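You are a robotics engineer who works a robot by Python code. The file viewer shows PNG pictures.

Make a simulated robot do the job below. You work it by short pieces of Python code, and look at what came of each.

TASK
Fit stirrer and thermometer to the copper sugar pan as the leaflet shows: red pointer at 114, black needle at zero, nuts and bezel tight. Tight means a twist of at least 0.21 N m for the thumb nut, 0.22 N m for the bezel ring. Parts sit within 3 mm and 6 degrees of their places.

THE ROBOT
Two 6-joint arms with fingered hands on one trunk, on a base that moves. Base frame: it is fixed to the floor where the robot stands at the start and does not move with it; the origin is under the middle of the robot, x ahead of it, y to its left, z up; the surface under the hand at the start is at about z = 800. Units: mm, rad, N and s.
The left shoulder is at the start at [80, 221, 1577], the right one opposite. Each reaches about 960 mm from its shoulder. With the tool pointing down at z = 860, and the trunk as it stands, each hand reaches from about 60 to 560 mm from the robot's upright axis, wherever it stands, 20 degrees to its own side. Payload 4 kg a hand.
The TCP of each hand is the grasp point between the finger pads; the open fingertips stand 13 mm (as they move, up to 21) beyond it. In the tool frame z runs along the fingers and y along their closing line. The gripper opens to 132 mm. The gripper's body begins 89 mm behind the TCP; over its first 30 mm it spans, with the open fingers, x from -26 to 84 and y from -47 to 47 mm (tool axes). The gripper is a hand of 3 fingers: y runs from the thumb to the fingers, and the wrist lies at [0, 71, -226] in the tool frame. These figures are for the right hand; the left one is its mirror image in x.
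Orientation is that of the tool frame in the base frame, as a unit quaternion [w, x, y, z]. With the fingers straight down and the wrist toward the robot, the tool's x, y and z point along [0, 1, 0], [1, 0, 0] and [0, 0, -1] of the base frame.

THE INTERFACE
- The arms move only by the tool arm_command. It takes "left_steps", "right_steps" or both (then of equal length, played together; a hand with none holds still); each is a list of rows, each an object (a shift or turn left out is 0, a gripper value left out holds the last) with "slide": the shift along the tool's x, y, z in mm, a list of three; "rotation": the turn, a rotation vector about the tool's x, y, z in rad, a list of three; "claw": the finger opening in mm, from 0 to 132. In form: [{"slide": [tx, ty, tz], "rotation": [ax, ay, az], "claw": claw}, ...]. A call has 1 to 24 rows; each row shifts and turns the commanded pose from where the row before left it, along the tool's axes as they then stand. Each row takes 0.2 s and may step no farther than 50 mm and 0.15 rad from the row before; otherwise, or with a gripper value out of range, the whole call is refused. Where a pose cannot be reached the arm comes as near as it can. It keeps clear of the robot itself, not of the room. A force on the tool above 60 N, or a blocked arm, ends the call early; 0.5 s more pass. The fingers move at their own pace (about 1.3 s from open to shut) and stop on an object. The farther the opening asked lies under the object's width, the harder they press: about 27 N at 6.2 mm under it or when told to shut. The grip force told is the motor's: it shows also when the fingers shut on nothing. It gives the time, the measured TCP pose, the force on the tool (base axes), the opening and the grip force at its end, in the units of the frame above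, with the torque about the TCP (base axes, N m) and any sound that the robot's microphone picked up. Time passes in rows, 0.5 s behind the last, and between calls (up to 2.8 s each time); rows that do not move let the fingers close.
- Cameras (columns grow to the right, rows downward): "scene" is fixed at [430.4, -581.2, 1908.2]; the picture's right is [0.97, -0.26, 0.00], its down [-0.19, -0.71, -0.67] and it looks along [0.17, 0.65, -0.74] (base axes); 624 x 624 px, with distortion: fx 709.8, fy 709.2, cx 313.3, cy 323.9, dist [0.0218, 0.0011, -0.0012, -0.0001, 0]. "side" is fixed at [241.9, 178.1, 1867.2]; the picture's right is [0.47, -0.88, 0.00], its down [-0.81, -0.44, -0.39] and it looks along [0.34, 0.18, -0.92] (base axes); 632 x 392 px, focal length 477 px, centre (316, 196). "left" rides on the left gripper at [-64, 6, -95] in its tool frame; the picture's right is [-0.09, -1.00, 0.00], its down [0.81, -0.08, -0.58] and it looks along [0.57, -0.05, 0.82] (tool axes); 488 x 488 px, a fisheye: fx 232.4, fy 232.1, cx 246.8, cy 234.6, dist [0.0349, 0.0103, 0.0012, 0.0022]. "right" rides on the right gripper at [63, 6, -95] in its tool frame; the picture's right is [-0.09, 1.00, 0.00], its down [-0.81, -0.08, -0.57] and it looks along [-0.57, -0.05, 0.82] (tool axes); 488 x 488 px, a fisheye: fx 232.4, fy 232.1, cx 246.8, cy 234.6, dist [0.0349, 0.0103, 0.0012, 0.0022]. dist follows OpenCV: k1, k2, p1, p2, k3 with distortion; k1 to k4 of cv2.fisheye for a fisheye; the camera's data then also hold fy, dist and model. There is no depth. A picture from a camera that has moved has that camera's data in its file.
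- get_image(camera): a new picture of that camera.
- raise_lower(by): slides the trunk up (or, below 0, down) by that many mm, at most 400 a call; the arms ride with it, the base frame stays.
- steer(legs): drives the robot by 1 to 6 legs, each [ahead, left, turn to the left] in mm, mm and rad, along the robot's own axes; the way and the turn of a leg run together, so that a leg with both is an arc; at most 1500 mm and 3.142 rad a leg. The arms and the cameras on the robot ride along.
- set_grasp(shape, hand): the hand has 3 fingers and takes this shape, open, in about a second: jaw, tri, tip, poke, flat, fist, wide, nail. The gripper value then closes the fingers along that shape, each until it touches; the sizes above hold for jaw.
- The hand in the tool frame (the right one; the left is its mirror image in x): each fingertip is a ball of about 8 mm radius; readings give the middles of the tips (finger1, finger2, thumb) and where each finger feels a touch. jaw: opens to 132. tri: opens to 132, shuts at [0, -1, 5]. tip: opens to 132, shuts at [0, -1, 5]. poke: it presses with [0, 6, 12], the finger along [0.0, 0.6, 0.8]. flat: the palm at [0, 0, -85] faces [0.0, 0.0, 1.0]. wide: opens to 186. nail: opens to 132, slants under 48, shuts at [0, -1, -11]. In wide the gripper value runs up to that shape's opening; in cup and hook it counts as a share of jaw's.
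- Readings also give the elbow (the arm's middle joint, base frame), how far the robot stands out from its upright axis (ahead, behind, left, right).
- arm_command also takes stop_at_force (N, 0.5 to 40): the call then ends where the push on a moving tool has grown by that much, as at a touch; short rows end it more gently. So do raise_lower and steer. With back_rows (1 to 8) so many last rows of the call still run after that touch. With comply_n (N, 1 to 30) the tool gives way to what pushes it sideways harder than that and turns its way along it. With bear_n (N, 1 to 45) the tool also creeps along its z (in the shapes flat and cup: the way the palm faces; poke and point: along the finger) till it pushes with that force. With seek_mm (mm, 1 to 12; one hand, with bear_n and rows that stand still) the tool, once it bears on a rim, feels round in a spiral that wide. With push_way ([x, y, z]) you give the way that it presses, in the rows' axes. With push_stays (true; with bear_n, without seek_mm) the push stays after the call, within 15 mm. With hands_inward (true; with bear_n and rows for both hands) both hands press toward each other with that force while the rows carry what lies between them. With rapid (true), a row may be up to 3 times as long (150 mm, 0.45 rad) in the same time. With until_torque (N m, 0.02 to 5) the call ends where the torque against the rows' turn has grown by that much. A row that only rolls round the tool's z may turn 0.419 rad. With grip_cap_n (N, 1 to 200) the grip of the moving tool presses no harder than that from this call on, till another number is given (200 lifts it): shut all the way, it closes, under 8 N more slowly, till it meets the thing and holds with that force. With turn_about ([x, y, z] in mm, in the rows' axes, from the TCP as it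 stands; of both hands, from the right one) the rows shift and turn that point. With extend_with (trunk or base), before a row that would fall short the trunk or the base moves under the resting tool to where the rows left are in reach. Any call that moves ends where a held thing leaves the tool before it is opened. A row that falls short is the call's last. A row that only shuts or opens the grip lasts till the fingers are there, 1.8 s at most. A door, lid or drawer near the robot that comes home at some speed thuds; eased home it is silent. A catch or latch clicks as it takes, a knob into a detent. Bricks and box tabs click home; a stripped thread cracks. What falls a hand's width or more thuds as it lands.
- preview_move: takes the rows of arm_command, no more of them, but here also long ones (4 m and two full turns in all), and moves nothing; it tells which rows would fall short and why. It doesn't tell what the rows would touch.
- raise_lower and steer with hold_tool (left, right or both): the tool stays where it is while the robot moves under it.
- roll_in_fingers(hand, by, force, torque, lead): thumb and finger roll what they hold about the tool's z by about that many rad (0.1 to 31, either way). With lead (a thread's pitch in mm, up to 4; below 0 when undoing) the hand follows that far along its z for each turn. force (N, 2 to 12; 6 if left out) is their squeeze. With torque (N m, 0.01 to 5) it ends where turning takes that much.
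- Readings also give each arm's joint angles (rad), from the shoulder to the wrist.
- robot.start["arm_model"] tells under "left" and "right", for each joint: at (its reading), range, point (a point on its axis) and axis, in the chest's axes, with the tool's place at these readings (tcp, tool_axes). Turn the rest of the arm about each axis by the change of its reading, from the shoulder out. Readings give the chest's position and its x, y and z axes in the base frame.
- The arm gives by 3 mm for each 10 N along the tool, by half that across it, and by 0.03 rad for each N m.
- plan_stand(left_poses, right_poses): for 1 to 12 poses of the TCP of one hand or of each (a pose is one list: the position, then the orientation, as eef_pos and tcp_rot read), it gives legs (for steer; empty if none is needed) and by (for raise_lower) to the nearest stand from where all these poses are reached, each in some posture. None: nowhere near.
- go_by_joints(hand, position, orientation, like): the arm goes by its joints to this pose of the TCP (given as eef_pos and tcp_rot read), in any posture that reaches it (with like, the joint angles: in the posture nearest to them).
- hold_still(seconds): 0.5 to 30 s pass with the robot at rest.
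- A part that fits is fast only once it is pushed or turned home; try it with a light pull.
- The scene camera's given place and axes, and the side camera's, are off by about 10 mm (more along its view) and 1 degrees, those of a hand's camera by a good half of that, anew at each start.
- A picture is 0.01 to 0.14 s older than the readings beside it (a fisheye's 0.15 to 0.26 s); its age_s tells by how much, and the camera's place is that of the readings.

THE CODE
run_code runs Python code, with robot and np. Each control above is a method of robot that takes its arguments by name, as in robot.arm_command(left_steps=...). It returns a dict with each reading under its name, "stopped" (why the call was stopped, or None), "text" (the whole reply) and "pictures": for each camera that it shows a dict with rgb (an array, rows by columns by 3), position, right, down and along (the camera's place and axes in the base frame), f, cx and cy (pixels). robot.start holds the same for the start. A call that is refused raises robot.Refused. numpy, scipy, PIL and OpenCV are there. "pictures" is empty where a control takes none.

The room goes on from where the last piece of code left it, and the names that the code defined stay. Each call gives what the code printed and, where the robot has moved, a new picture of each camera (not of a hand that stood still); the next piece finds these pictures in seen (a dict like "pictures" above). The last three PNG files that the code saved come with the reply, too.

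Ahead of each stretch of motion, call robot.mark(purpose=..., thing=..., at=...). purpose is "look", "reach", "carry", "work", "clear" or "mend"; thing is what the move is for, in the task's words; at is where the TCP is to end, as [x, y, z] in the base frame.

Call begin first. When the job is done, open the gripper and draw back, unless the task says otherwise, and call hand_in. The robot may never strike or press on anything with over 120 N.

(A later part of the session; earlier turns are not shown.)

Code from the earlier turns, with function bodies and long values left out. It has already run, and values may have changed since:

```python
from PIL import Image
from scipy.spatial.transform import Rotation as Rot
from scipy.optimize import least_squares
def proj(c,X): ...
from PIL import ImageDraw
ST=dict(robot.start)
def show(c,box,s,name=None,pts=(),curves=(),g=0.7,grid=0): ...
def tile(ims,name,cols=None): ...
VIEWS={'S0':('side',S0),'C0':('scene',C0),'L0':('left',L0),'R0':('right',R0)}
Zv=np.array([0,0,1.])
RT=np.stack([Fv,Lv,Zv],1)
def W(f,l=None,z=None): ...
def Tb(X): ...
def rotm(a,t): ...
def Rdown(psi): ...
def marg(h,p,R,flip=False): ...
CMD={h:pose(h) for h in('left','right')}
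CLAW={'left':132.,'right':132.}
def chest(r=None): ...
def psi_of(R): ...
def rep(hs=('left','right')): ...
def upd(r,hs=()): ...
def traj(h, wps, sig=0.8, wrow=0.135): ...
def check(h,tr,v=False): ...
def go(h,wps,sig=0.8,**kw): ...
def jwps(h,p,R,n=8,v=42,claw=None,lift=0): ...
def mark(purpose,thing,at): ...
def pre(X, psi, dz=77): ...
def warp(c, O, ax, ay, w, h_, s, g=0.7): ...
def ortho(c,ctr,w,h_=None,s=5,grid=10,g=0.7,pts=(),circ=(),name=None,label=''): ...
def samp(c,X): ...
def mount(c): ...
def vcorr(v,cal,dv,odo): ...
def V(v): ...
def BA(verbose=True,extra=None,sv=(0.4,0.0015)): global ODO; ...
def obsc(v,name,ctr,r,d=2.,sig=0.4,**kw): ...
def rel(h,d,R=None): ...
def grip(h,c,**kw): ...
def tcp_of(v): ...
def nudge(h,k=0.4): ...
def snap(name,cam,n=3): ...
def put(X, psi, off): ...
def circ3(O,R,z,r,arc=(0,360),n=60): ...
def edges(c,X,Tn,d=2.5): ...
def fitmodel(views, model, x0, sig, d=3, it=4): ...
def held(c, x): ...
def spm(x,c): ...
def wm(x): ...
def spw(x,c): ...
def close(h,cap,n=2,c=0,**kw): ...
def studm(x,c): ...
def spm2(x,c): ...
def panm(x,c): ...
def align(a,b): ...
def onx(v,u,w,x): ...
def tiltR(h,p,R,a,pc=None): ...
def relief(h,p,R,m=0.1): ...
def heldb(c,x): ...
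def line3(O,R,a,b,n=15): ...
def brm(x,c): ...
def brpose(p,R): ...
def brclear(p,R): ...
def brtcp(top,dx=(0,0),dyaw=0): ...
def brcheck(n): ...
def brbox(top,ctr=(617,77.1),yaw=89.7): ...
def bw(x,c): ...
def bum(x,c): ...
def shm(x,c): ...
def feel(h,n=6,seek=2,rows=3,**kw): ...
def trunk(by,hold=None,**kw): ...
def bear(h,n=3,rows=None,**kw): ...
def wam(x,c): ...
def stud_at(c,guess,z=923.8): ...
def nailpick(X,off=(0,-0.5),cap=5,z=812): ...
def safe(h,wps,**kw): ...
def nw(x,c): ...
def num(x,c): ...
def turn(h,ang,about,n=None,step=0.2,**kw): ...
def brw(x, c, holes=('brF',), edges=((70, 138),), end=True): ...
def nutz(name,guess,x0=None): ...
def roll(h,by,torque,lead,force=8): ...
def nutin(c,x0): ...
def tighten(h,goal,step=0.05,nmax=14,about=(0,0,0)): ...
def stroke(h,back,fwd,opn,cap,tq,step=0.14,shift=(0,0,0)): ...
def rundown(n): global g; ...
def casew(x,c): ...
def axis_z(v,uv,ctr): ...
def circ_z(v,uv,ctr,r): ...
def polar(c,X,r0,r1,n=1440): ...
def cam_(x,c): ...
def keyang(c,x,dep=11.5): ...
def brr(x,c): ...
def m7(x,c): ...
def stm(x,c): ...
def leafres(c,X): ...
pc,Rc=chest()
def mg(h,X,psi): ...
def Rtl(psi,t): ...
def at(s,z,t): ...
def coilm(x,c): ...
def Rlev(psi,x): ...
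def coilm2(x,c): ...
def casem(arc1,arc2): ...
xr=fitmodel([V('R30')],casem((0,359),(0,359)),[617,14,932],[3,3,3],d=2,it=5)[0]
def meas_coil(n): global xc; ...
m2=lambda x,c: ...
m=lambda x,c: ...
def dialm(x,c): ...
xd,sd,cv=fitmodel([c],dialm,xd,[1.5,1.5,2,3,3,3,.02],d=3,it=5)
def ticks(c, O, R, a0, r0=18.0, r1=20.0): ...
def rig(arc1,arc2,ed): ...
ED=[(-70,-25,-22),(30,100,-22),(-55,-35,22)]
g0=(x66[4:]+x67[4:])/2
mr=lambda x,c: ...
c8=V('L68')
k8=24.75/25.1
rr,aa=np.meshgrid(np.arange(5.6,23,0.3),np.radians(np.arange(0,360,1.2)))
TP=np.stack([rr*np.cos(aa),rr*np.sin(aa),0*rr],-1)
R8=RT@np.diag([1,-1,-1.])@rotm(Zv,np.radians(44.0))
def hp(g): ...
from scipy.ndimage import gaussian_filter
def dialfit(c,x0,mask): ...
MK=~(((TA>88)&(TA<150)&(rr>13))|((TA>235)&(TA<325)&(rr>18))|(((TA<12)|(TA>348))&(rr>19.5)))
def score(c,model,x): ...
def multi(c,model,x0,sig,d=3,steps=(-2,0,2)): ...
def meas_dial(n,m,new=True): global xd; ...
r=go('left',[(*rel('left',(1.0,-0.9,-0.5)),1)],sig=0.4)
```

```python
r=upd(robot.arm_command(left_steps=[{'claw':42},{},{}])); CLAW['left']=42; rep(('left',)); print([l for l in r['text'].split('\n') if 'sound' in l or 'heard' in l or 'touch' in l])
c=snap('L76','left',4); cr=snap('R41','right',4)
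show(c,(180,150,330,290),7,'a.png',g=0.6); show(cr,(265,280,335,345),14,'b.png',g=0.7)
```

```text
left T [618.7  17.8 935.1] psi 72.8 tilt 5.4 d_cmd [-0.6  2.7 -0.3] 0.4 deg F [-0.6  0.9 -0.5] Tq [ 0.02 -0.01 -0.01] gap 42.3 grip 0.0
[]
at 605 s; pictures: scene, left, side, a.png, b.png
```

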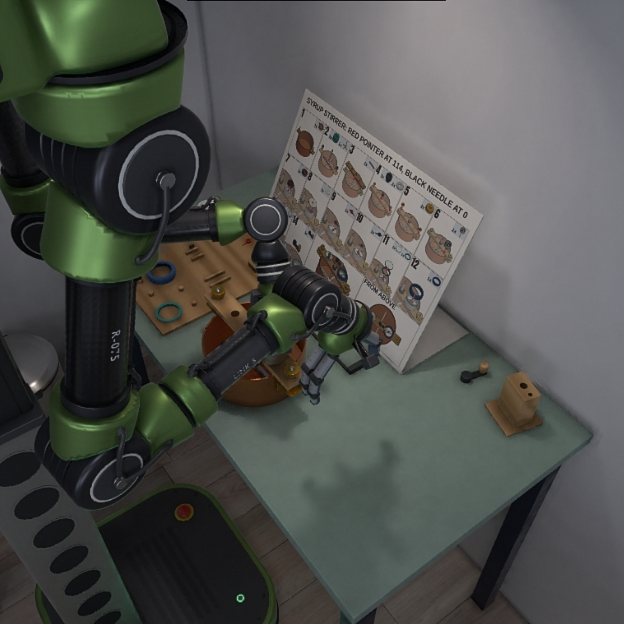

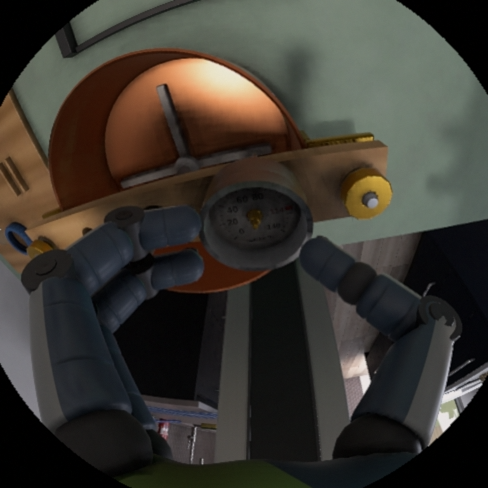

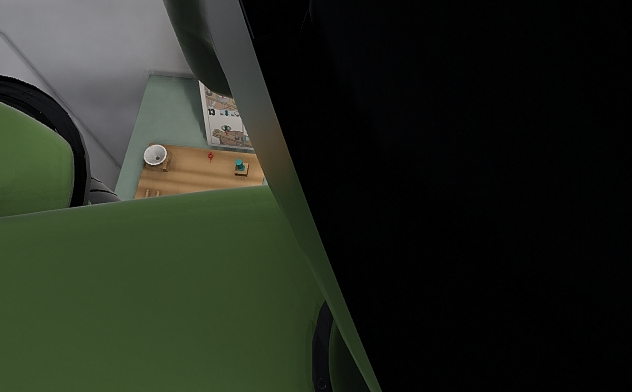

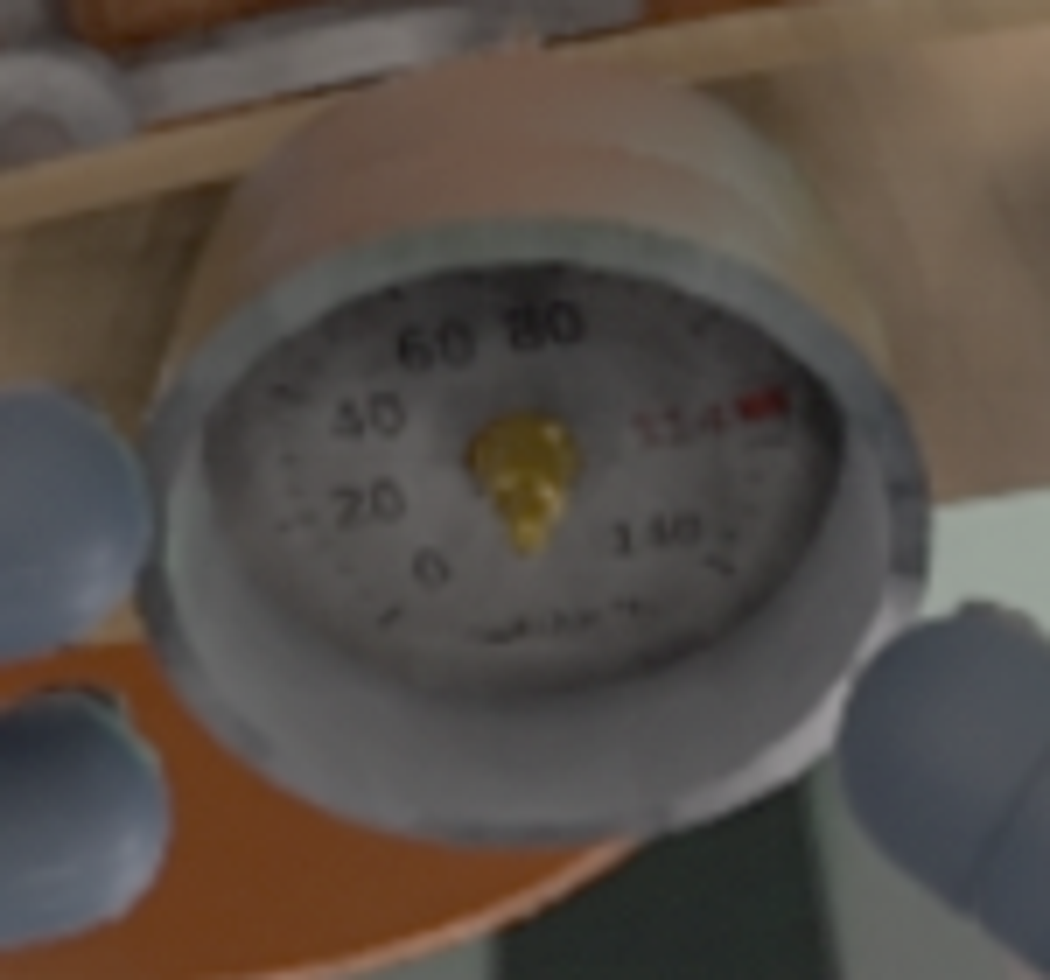

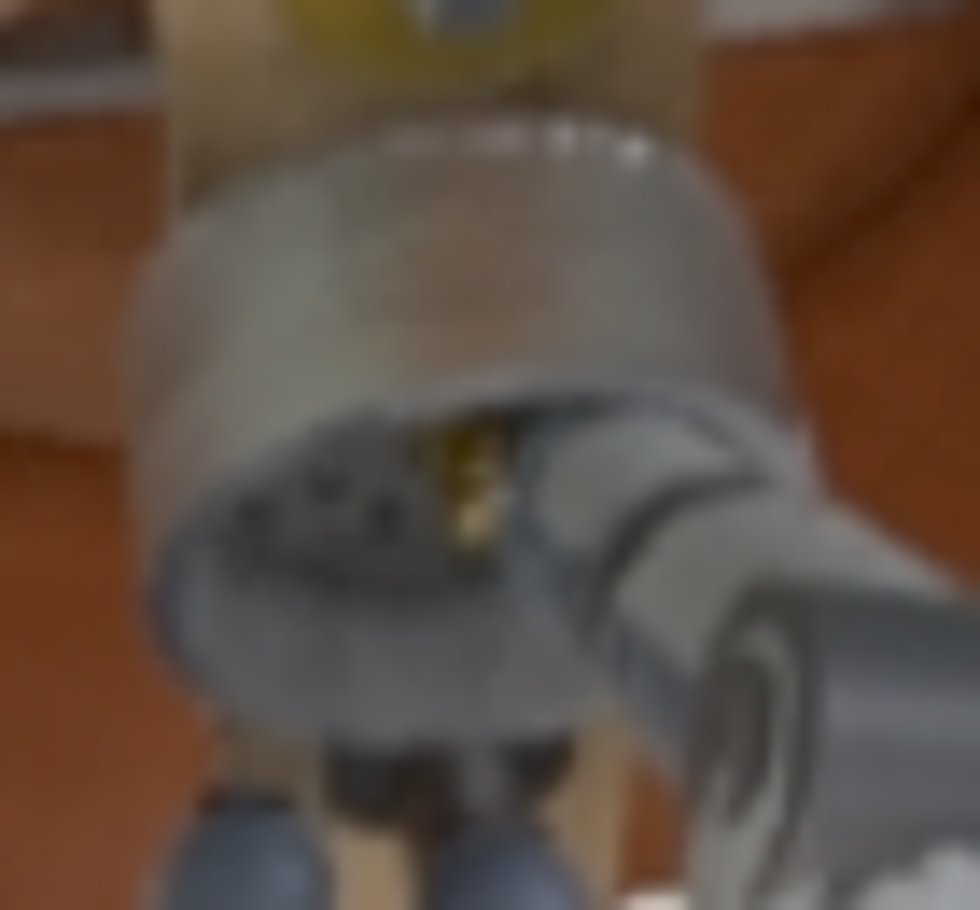

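```python
RD=RT@np.diag([1,-1,-1.])
def dialworld(c,xk,x0,rmin=8.5,extra=None):
    # x: offset f,l, depth, tilt about f, tilt about -l, notch angle (clockwise)
    O0=W(xk[:3])
    def P(x): return O0+W(x[0],x[1],-x[2])+TP@(RD@Rot.from_rotvec(np.radians([x[3],x[4],0])).as_matrix()@rotm(Zv,np.radians(x[5]))).T
    X=P(np.array(x0)); d=c['position']-X; Q=X+d*((O0[2]-X[...,2])/d[...,2])[...,None]; mask=(np.linalg.norm((Q-O0)[...,:2],axis=-1)<22.5)&(rr>rmin)&(rr<21.5)
    if extra is not None: mask&=extra
    def nrm(g): 
        g=np.log(g+5); m=mask.astype(float); return (g-gaussian_filter(g*m,(6,6),mode=('wrap','nearest'))/np.maximum(gaussian_filter(m,(6,6),mode=('wrap','nearest')),1e-3))*m
    T0=nrm(samp(c8,W(725.76,379.68,811)+TP/k8@R8.T)[...,1])
    f=lambda x:(nrm(samp(c,P(x))[...,1])-T0).ravel()
    s=least_squares(f,x0,jac=lambda x:np.stack([(f(x+d)-f(x-d))/2/d.sum() for d in np.diag([.2,.2,.4,.8,.8,.4])],1),loss='soft_l1',f_scale=0.05); return s.x,s.cost
c=V('L76'); s,xk,sd,cv=multi(c,rig([(-100,50),(95,210)],[(-90,50),(95,210)],ED),[618.3,12.3,931.9,.5,*g0],[2,2,1.5,.4,.15,.15,.2,.15]); print(s,xk)
for d in(12,13.5,15): print(dialworld(c,xk,[0,0,d,0,0,-1]))
ortho(c,(xk[0],xk[1],xk[2]-14),64,s=13,name='a.png',g=0.6,circ=[(xk[0],xk[1],24.7),(xk[0],xk[1],4.3)])
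```

```text
0.6313970774588737 [618.53  12.3  933.53   0.47 -61.47  -0.59  -8.1   -0.55]
(array([-0.95,  0.55, 15.31, -0.42, -0.49, -0.16]), np.float64(14.641528004068226))
(array([-0.93,  0.55, 15.29, -0.47, -0.52, -0.19]), np.float64(14.195096209253498))
(array([-0.96,  0.56, 15.32, -0.45, -0.43, -0.18]), np.float64(13.69510815755809))
at 605 s; pictures: a.png
```

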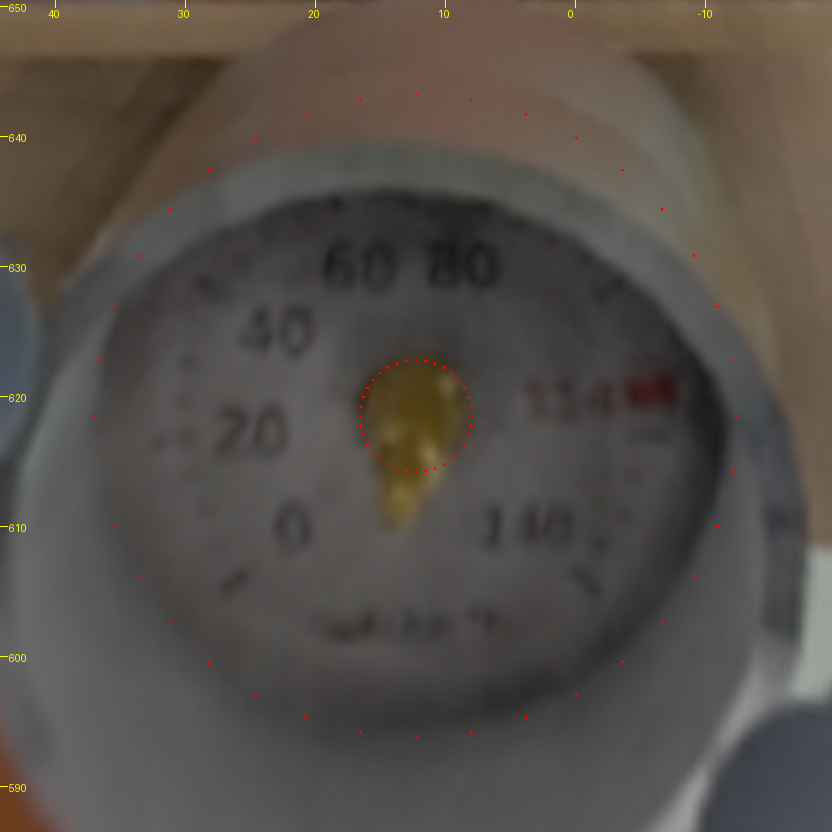

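```python
def resat(c,X):
    a=proj(c,X); ok=(20<a[0]<468)and(20<a[1]<468) and (X-c['position'])@c['along']>0 and np.hypot(a[0]-246,a[1]-235)<235
    return np.linalg.norm(X-c['position']) if ok else 1e4
for nm,X in(('a.png',W(803,397,814)),('b.png',W(690,442,816))):
    L=sorted([(resat(V(v),X),v) for v,(cam,c) in VIEWS.items() if cam=='left'])[:12]; print([(round(a),v) for a,v in L]); ims=[]
    for d,v in L:
        c=V(v); dirn=(X-c['position'])/d; a_=np.cross(dirn,Zv); a_/=np.linalg.norm(a_); b_=np.cross(a_,dirn)
        im=Image.fromarray(warp(c,X,a_,b_,48,48,10,0.55)); ImageDraw.Draw(im).text((2,2),'%s look %.0f el %.0f'%(v,np.degrees(np.arctan2(Tb(dirn)[1],Tb(dirn)[0])),np.degrees(np.arcsin(-dirn[2]))),fill='yellow'); ims.append(im)
    tile(ims,nm,4)
```

```text
[(115, 'L69'), (120, 'L24'), (120, 'L23'), (129, 'L21'), (132, 'L68'), (137, 'L70'), (138, 'L25'), (142, 'L22'), (145, 'L15'), (154, 'L7'), (167, 'L14'), (181, 'L34')]
[(115, 'L4'), (128, 'L47'), (130, 'L15'), (140, 'L3'), (147, 'L46'), (154, 'L14'), (159, 'L69'), (171, 'L68'), (175, 'L70'), (207, 'L57'), (209, 'L54'), (212, 'L55')]
at 605 s; pictures: a.png, b.png
```

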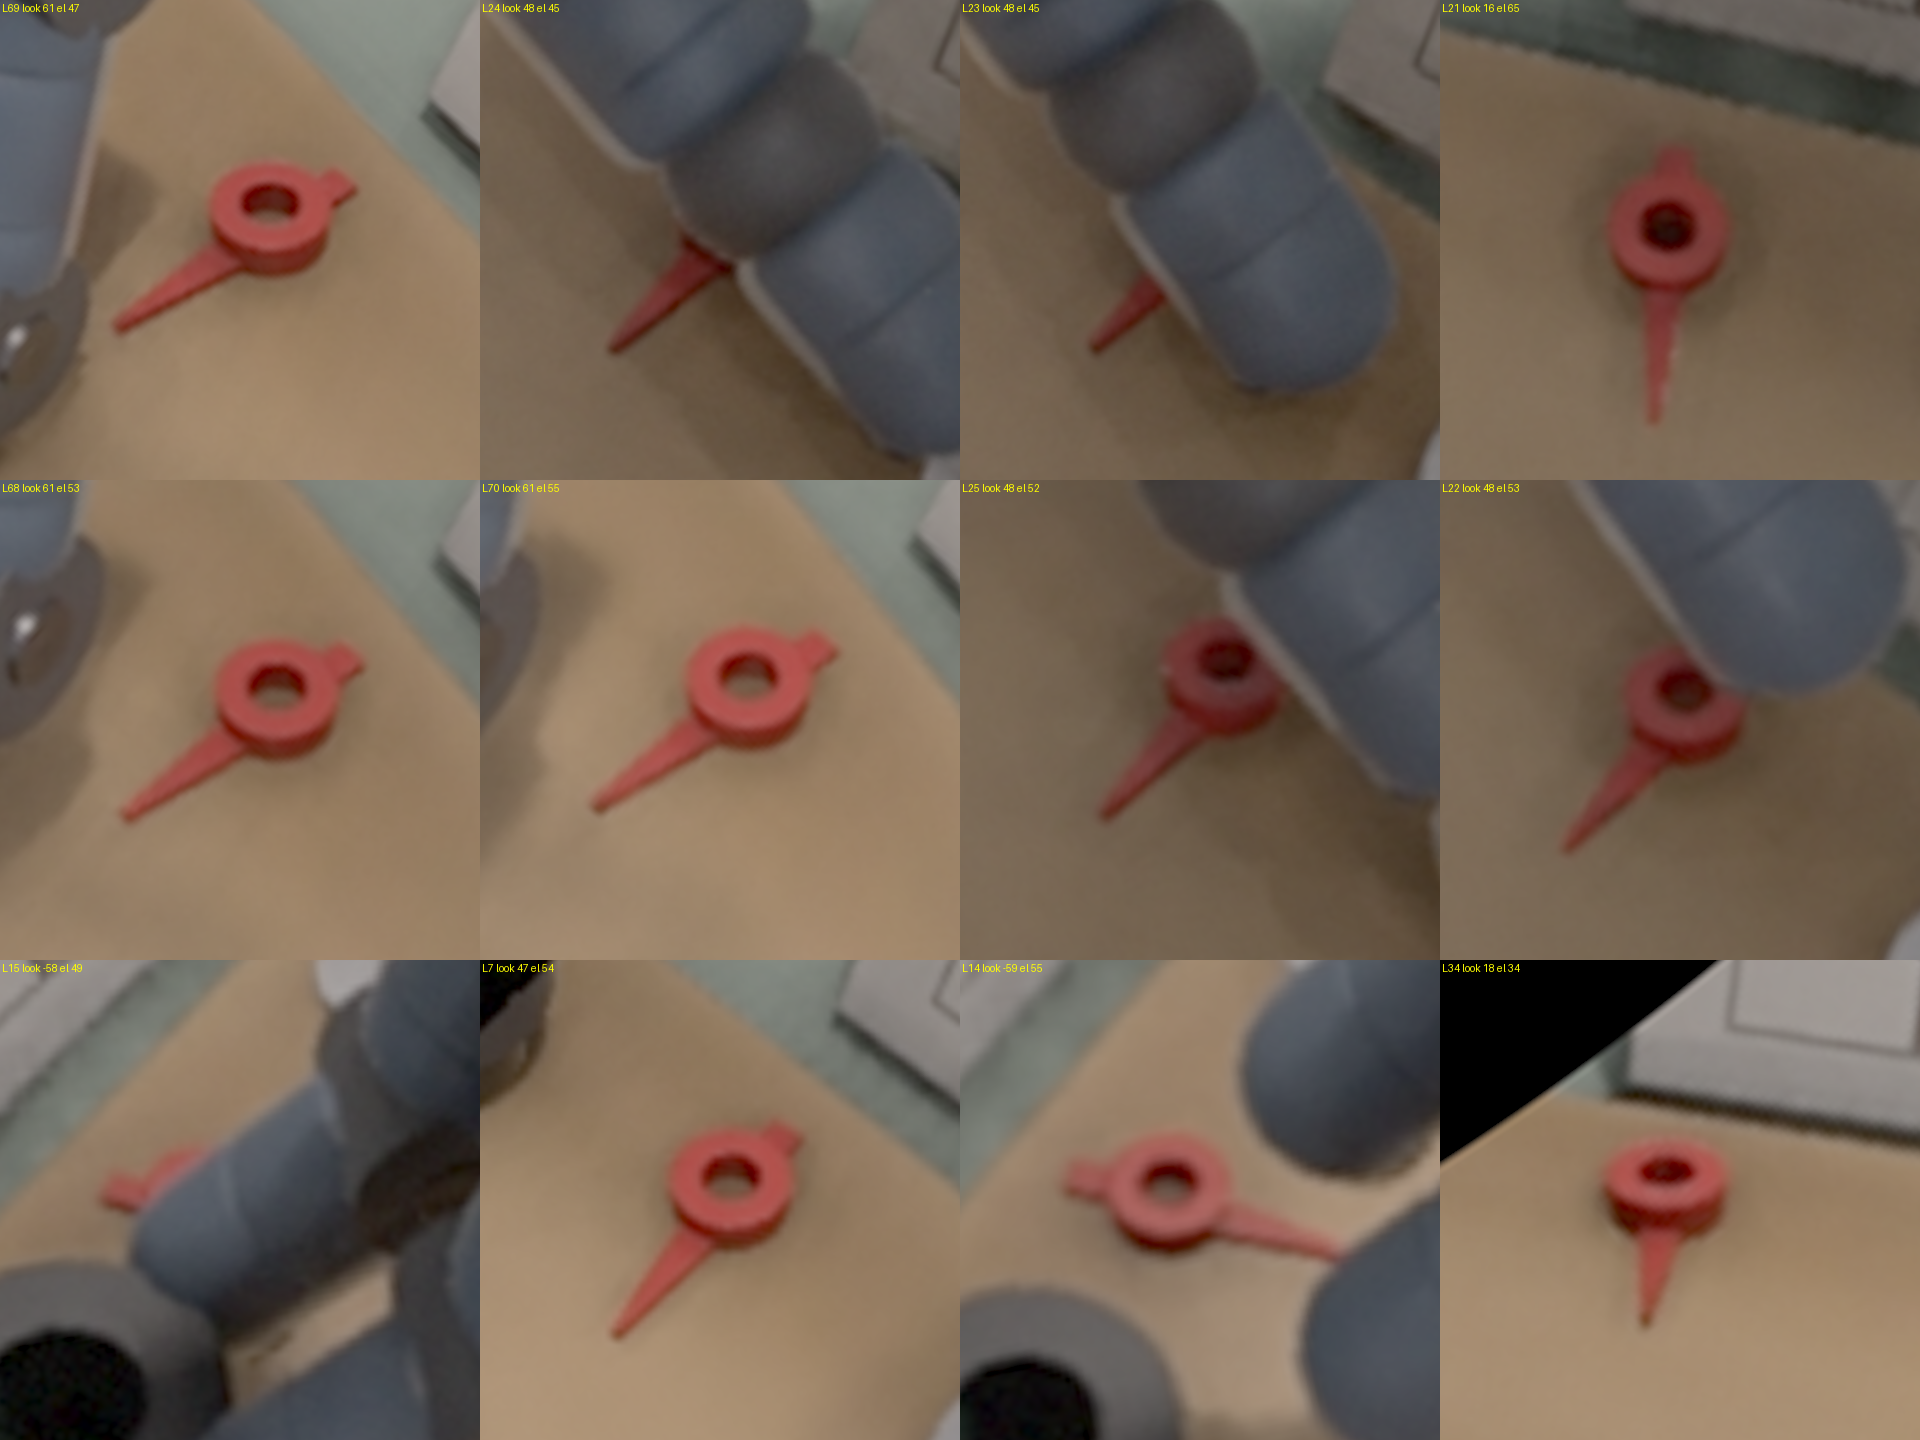

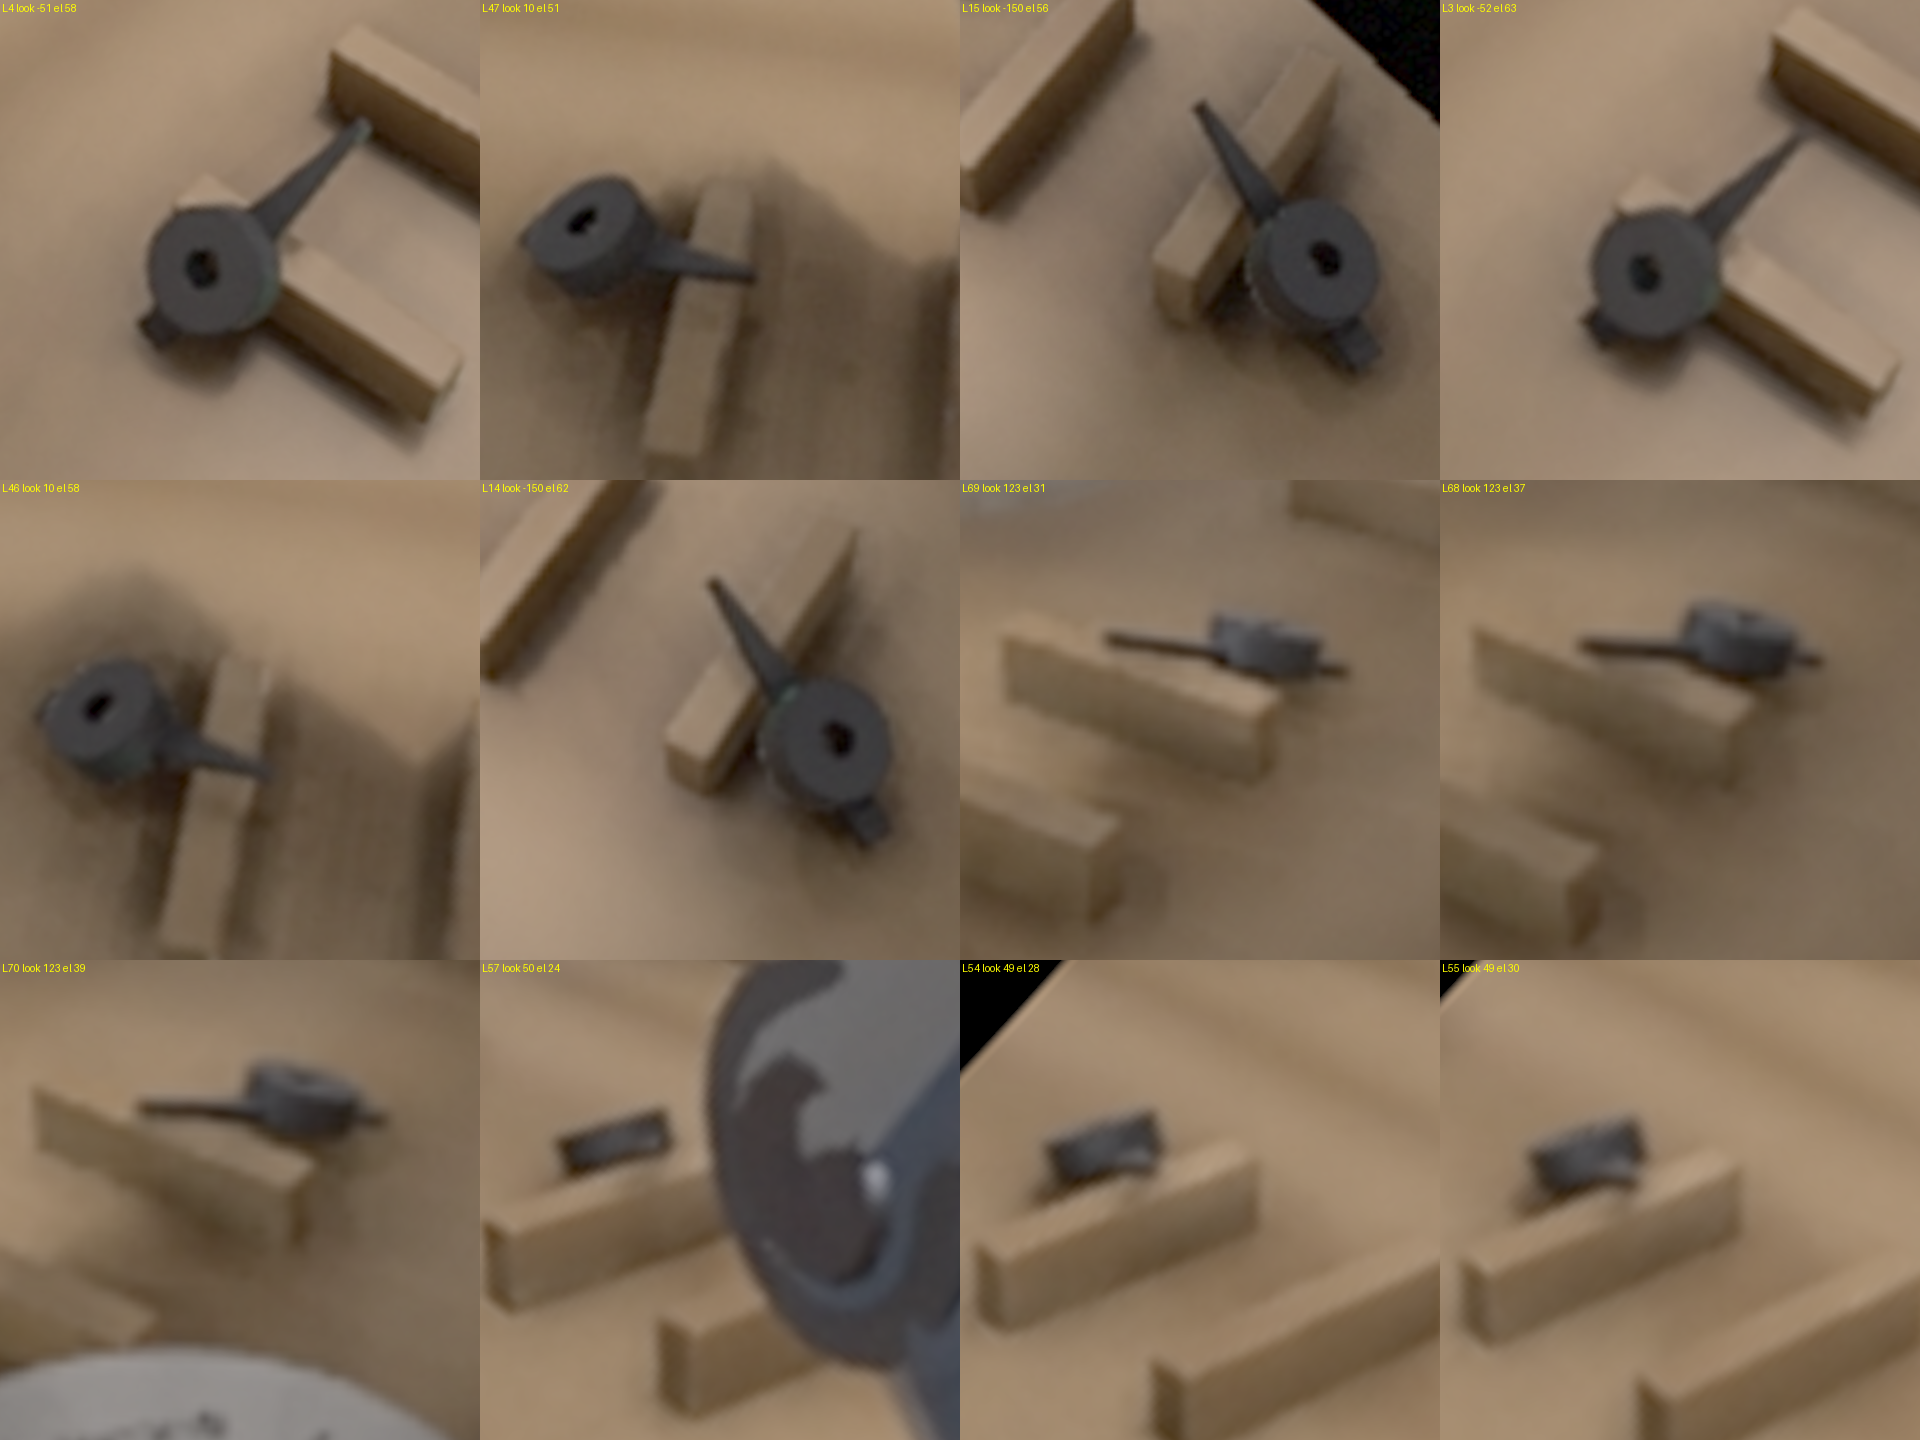

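```python
def ptrm(x,c):
    # x: hub f,l, bottom z, direction, hub height, hub r, hole r
    B=RT@rotm(Zv,np.radians(x[3])); O=W(x[:3]); a=np.degrees(np.arctan2(*(Tb(c['position']-O)[[1,0]])))
    return [circ3(O,RT,x[4],x[5],(a+95,a+265),n=36),circ3(O,RT,x[4],x[6],n=18),circ3(O,RT,0,x[5],(a-50,a+50),n=36),line3(O,B,(8,1.6,.8),(19,.6,.8),8),line3(O,B,(8,-1.6,.8),(19,-.6,.8),8)]
ims=[]
for v in('L69','L68','L21','L7'):
    c=V(v); s,x,sd,cv=multi(c,ptrm,[805,398,809.3,-172,4.3,6,3],[3,3,.05,5,1,.4,.3],d=2.5); print(v,round(s,2),x); ims.append(ortho(c,(812,398,809.3),80,s=6,circ=[(x[0],x[1],x[5])],label=v))
tile(ims,'a.png')
def mgz(h,X,R,dz): R=Rdown(R) if np.isscalar(R) else R; return marg(h,(W(X)-pc-Zv*dz)@Rc,Rc.T@R)[0]
pc,Rc=chest(); print(pc)
for dz in(-20,0,29): print(dz,'pick',[(p,round(mgz('left',(809,398,809),p,dz),2)) for p in(-85,-80,-75,-70,-65)],'place',[(p,round(mgz('left',(617,14,930),p,dz),2),round(mgz('left',(617,14,950),p,dz),2)) for p in(5,10,15,20,25)])
```

```text
L69 0.73 [ 808.32  400.07  809.3  -169.67    4.61    6.13    2.9 ]
L68 0.71 [ 808.55  399.19  809.3  -168.48    4.14    6.28    2.96]
L21 0.78 [ 804.77  398.8   809.3  -167.64    3.39    6.1     2.86]
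L7 0.69 [ 807.71  400.41  809.3  -163.48    1.01    6.2     2.95]
[ 241.3  142.4 1556.7]
-20 pick [(-85, np.float64(0.36)), (-80, np.float64(0.32)), (-75, np.float64(0.28)), (-70, np.float64(0.24)), (-65, np.float64(0.2))] place [(5, np.float64(-0.14), np.float64(-0.19)), (10, np.float64(-0.1), np.float64(-0.15)), (15, np.float64(-0.06), np.float64(-0.11)), (20, np.float64(-0.02), np.float64(-0.07)), (25, np.float64(0.02), np.float64(-0.02))]
0 pick [(-85, np.float64(0.22)), (-80, np.float64(0.17)), (-75, np.float64(0.13)), (-70, np.float64(0.09)), (-65, np.float64(0.05))] place [(5, np.float64(-0.09), np.float64(-0.14)), (10, np.float64(-0.05), np.float64(-0.1)), (15, np.float64(-0.01), np.float64(-0.06)), (20, np.float64(0.03), np.float64(-0.02)), (25, np.float64(0.07), np.float64(0.02))]
29 pick [(-85, -1), (-80, -1), (-75, -1), (-70, -1), (-65, -1)] place [(5, np.float64(-0.01), np.float64(-0.07)), (10, np.float64(0.02), np.float64(-0.03)), (15, np.float64(0.06), np.float64(0.01)), (20, np.float64(0.1), np.float64(0.05)), (25, np.float64(0.14), np.float64(0.09))]
at 605 s; pictures: a.png
```

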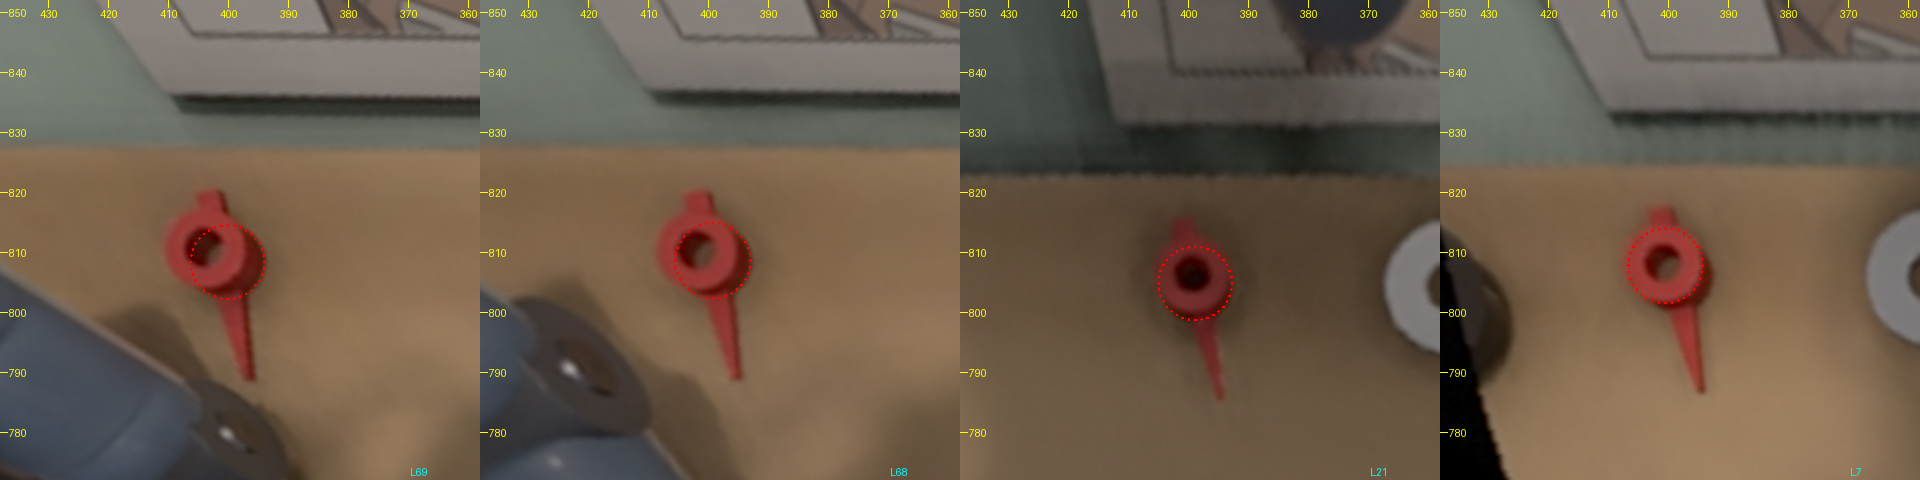

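```python
mark('clear','dial',W(640,25,975))
Rg=Rtl(-73,1.5); p,_=put([806,399,831],Rg,(-6,0,0))
def rl(X,ps,m=0.09): return (W(X),relief('left',W(X),Rdown(ps),m))
w1=[(*rel('left',(1,-1,14)),8),(W(645,20,975),Rdown(78),18,30)]
go('left',w1,sig=0.6); snap('L77','left')
mark('reach','red pointer',put([806,399,809],Rg,(-6,0,0))[0])
wps=[(W(700,115,972),Rdown(88),35,20),(W(718,250,912),Rdown(80),40),(*rl((728,352,860),56),32),(*rl((745,385,842),10),25),(*rl((772,394,840),-40),22),(p+Zv*8+W(-8,0,0),Rdown(-68),16),(p,Rg,7)]
tr=traj('left',wps,1.0,wrow=0.145); print(len(tr),check('left',tr))
r=safe('left',wps,sig=1.0,wrow=0.145); print(ST['left_fingertips'],r.get('left_touch'))
c=snap('L78','left',4); s,x,sd,cv=multi(c,ptrm,[806,399,809.3,-168.5,4.3,6.1,2.95],[3,3,.05,5,.2,.2,.1],d=2.5); print(s,x)
show(c,(180,160,320,290),7,'a.png',curves=cv[0],g=0.6); show(V('L77'),(190,120,340,270),6,'b.png',g=0.6)
```

```text
left T [642.7  22.2 975.5] psi 78.2 tilt 0.2 d_cmd [-2.3  2.2  0.5] 0.3 deg F [-0.7 -0.7 -0.7] Tq [ 0.01 -0.01  0.03] gap 32.0 grip 0.0
30 0.05202828200534326
left T [812.3 402.7 833. ] psi -72.8 tilt 1.2 d_cmd [0.6 2.  2. ] 0.5 deg F [ 0.6 -0.   0.6] Tq [ 0.04 -0.01 -0.01] gap 19.8 grip 0.1
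[[-12.7, 17.7, -10.8], [12.0, 18.2, -10.8], [0.1, -19.5, -12.3]] None
0.7286995130586502 [ 807.18  396.44  809.3  -168.81    4.24    6.15    2.92]
at 613 s; pictures: scene, left, side, a.png, b.png
```

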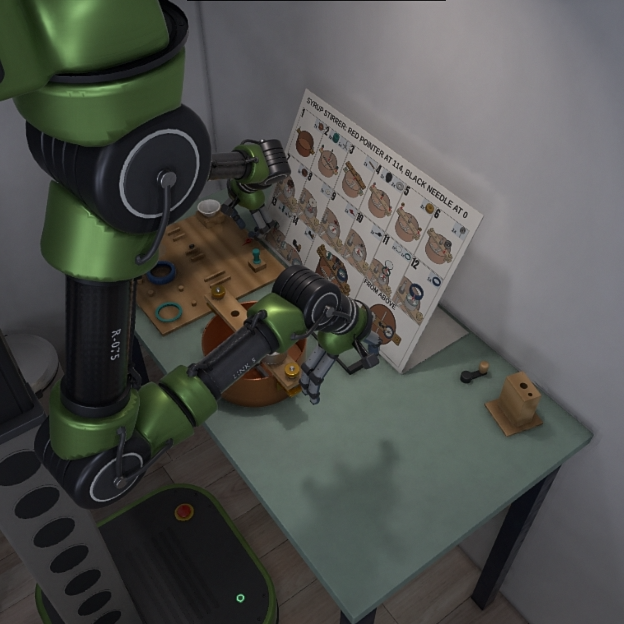

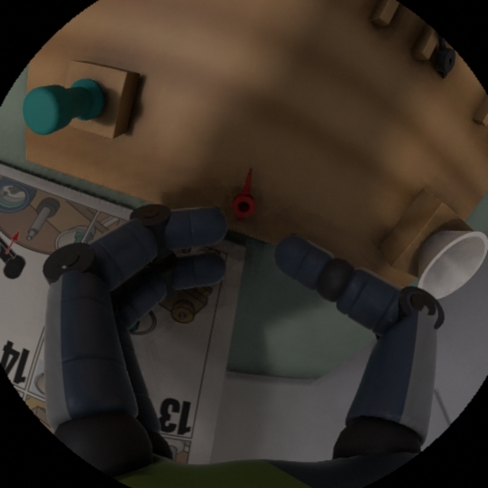

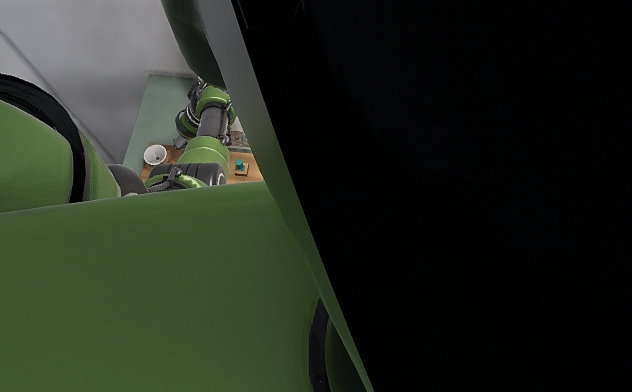

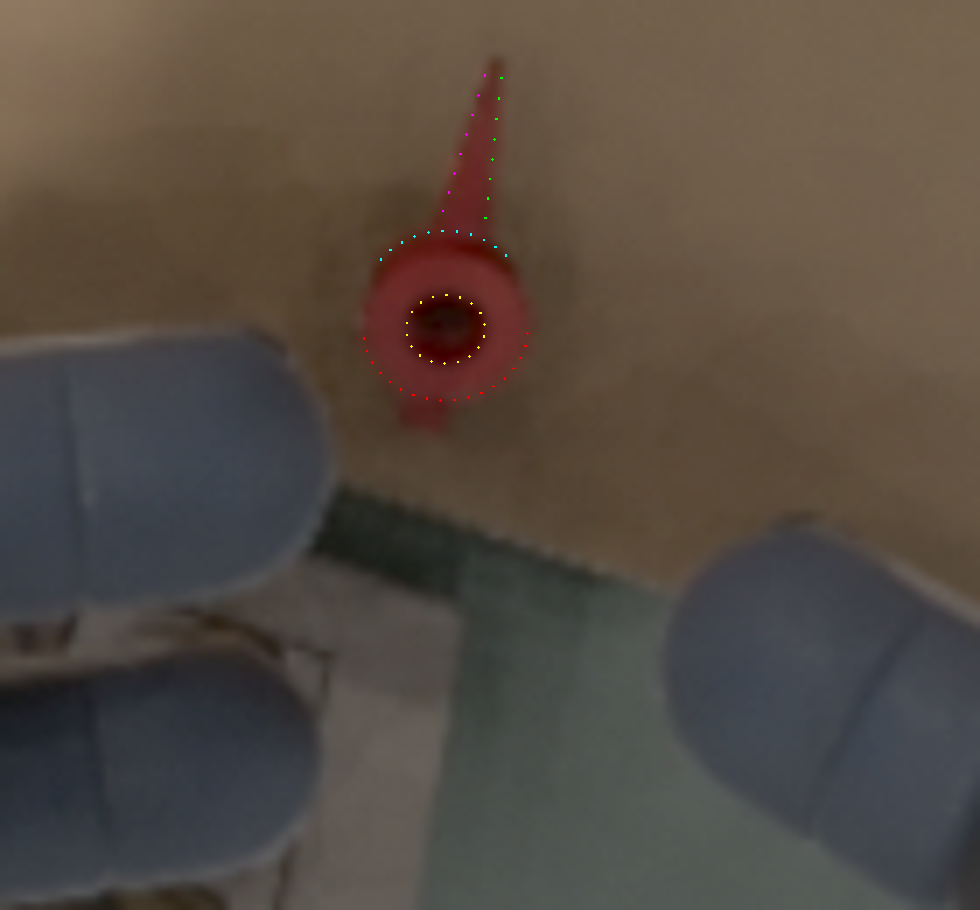

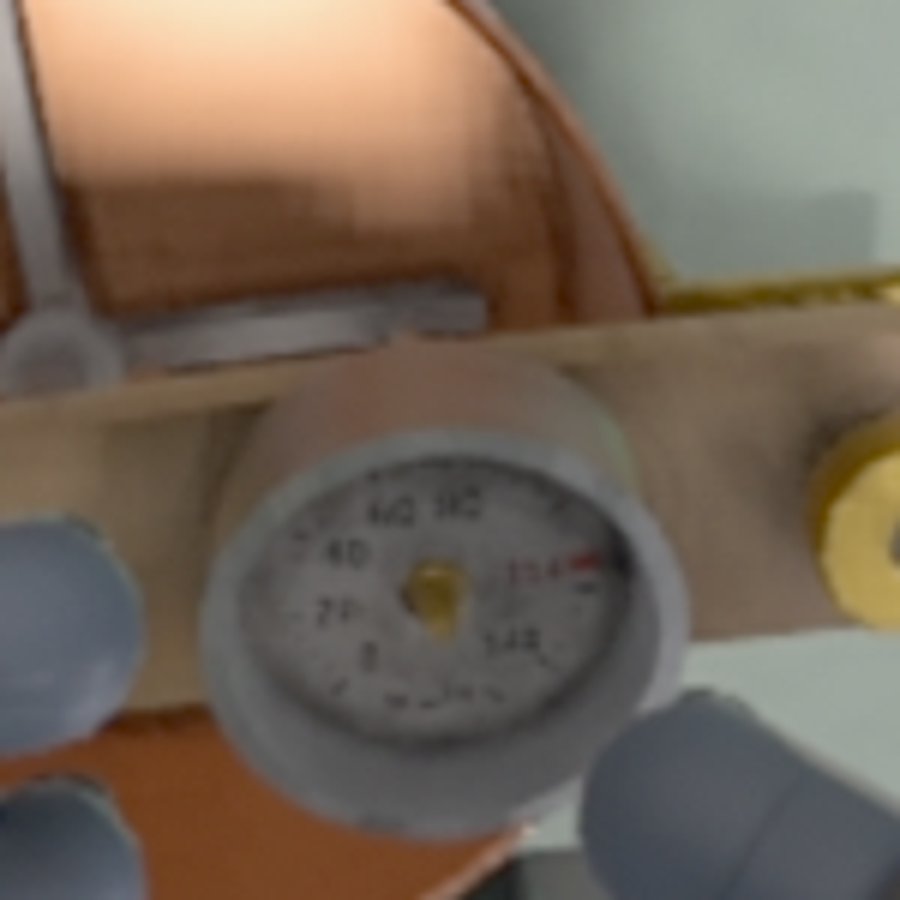

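```python
p,_=put([807.8,396.6,811.5],Rg,(-6,-1.5,0))
r=go('left',[(p+Zv*8,Rg,5),(p,Rg,4)],sig=0.45,stop_at_force=3); print(r.get('left_touch'))
c=snap('L79','left',4); p0,R0=CMD['left']
for z in(807.3,809.3):
    s,x,sd,cv=multi(c,ptrm,[807.5,396.5,z,-168.5,4.3,6.15,2.93],[3,3,.05,5,.2,.2,.1],d=2.5); print(round(s,2),x,'tool',(W(x[:3])-p0)@R0)
show(c,(180,170,320,300),7,'a.png',curves=cv[0],g=0.6)
```

```text
left T [814.4 401.1 810.5] psi -72.8 tilt 1.2 d_cmd [ 0.4  4.2 -1. ] 0.4 deg F [-1.2 -0.1 -0.8] Tq [ 0.02  0.01 -0.02] gap 19.8 grip 0.1
None
0.6 [ 809.69  397.01  807.3  -168.36    4.36    6.4     3.  ] tool [-4.07 -1.23  4.19]
0.61 [ 808.56  396.42  809.3  -168.12    4.31    6.3     2.95] tool [-5.32 -1.04  2.19]
at 615 s; pictures: scene, left, side, a.png
```

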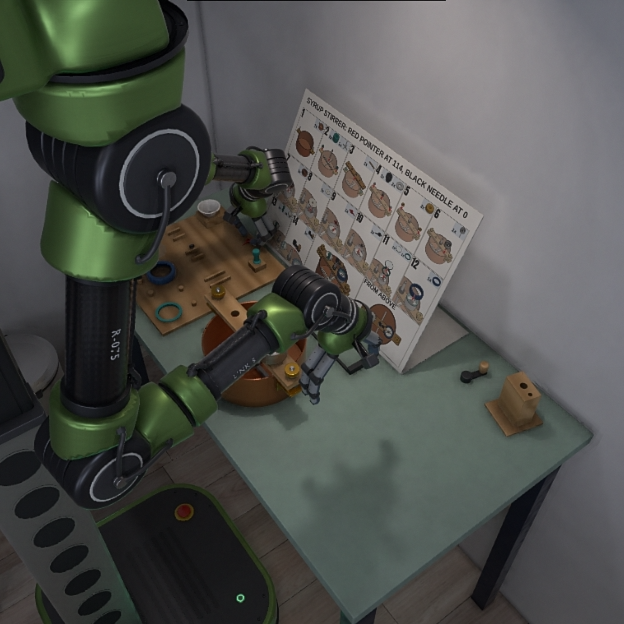

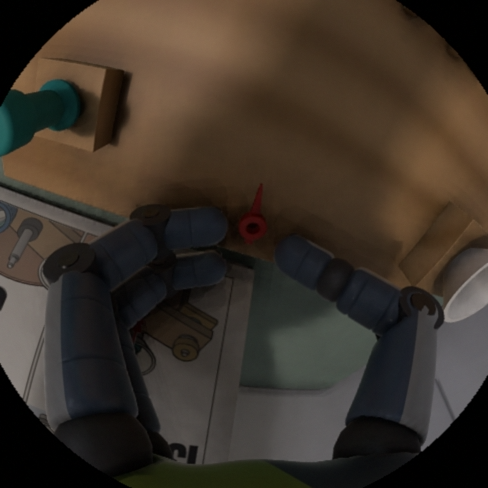

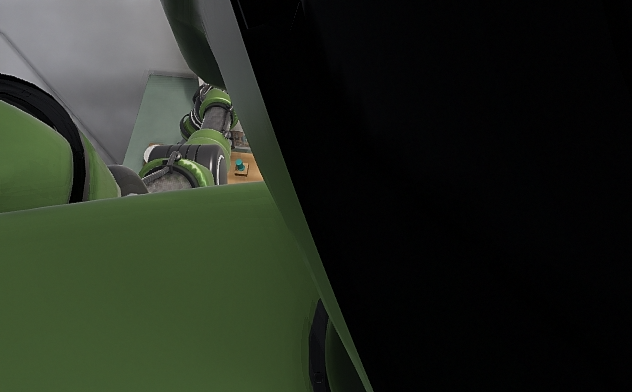

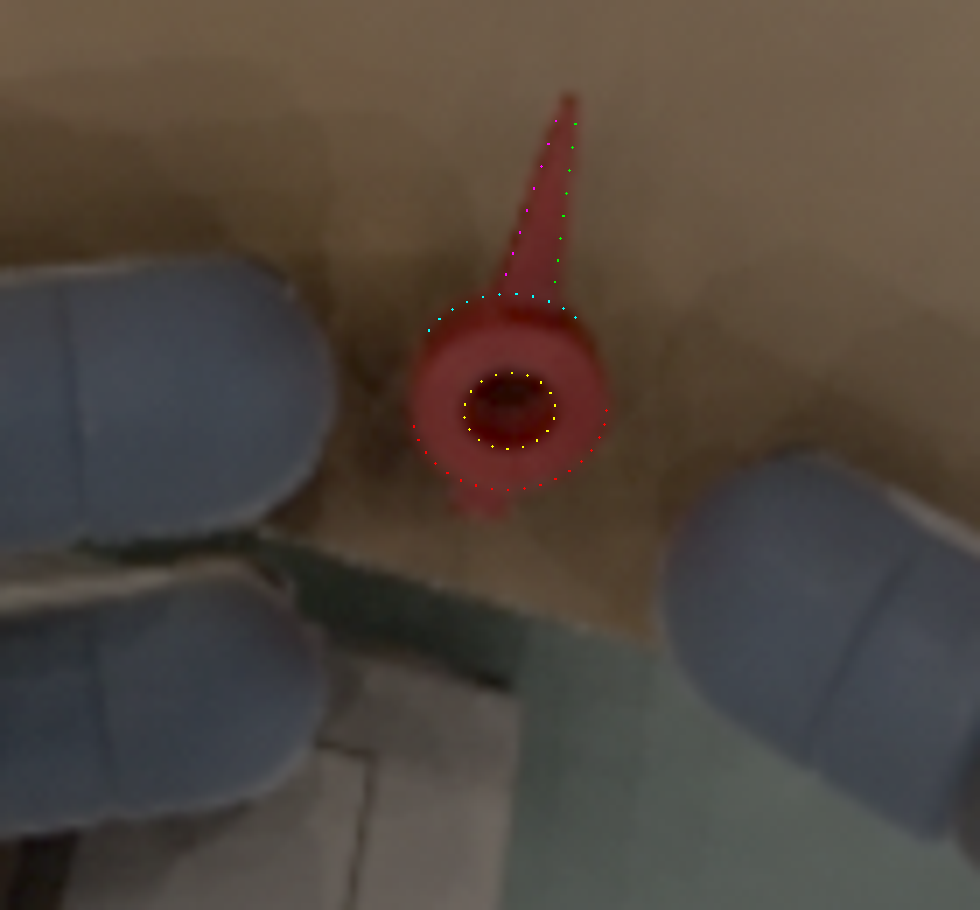

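```python
bear('left',2.5,[{},{},{},{'claw':0},{},{},{}],grip_cap_n=4); CLAW['left']=0
c=snap('L80','left',4); show(c,(190,180,310,290),8,'a.png',g=0.55)
```

```text
left T [814.3 400.3 809.4] psi -72.8 tilt 1.2 d_cmd [0.3 3.4 0. ] 0.4 deg F [-0.6 -0.2  4. ] Tq [-0.    0.02 -0.04] gap 1.1 grip 4.0
[[-11.4, 10.5, -10.1], [11.9, 6.1, -11.8], [0.3, -9.6, -12.3]] [[-8.8, 5.4, -4.6], None, [-5.2, -5.3, -3.0]] [-0.19, 0.23, 1.23]
at 618 s; pictures: scene, left, side, a.png
```

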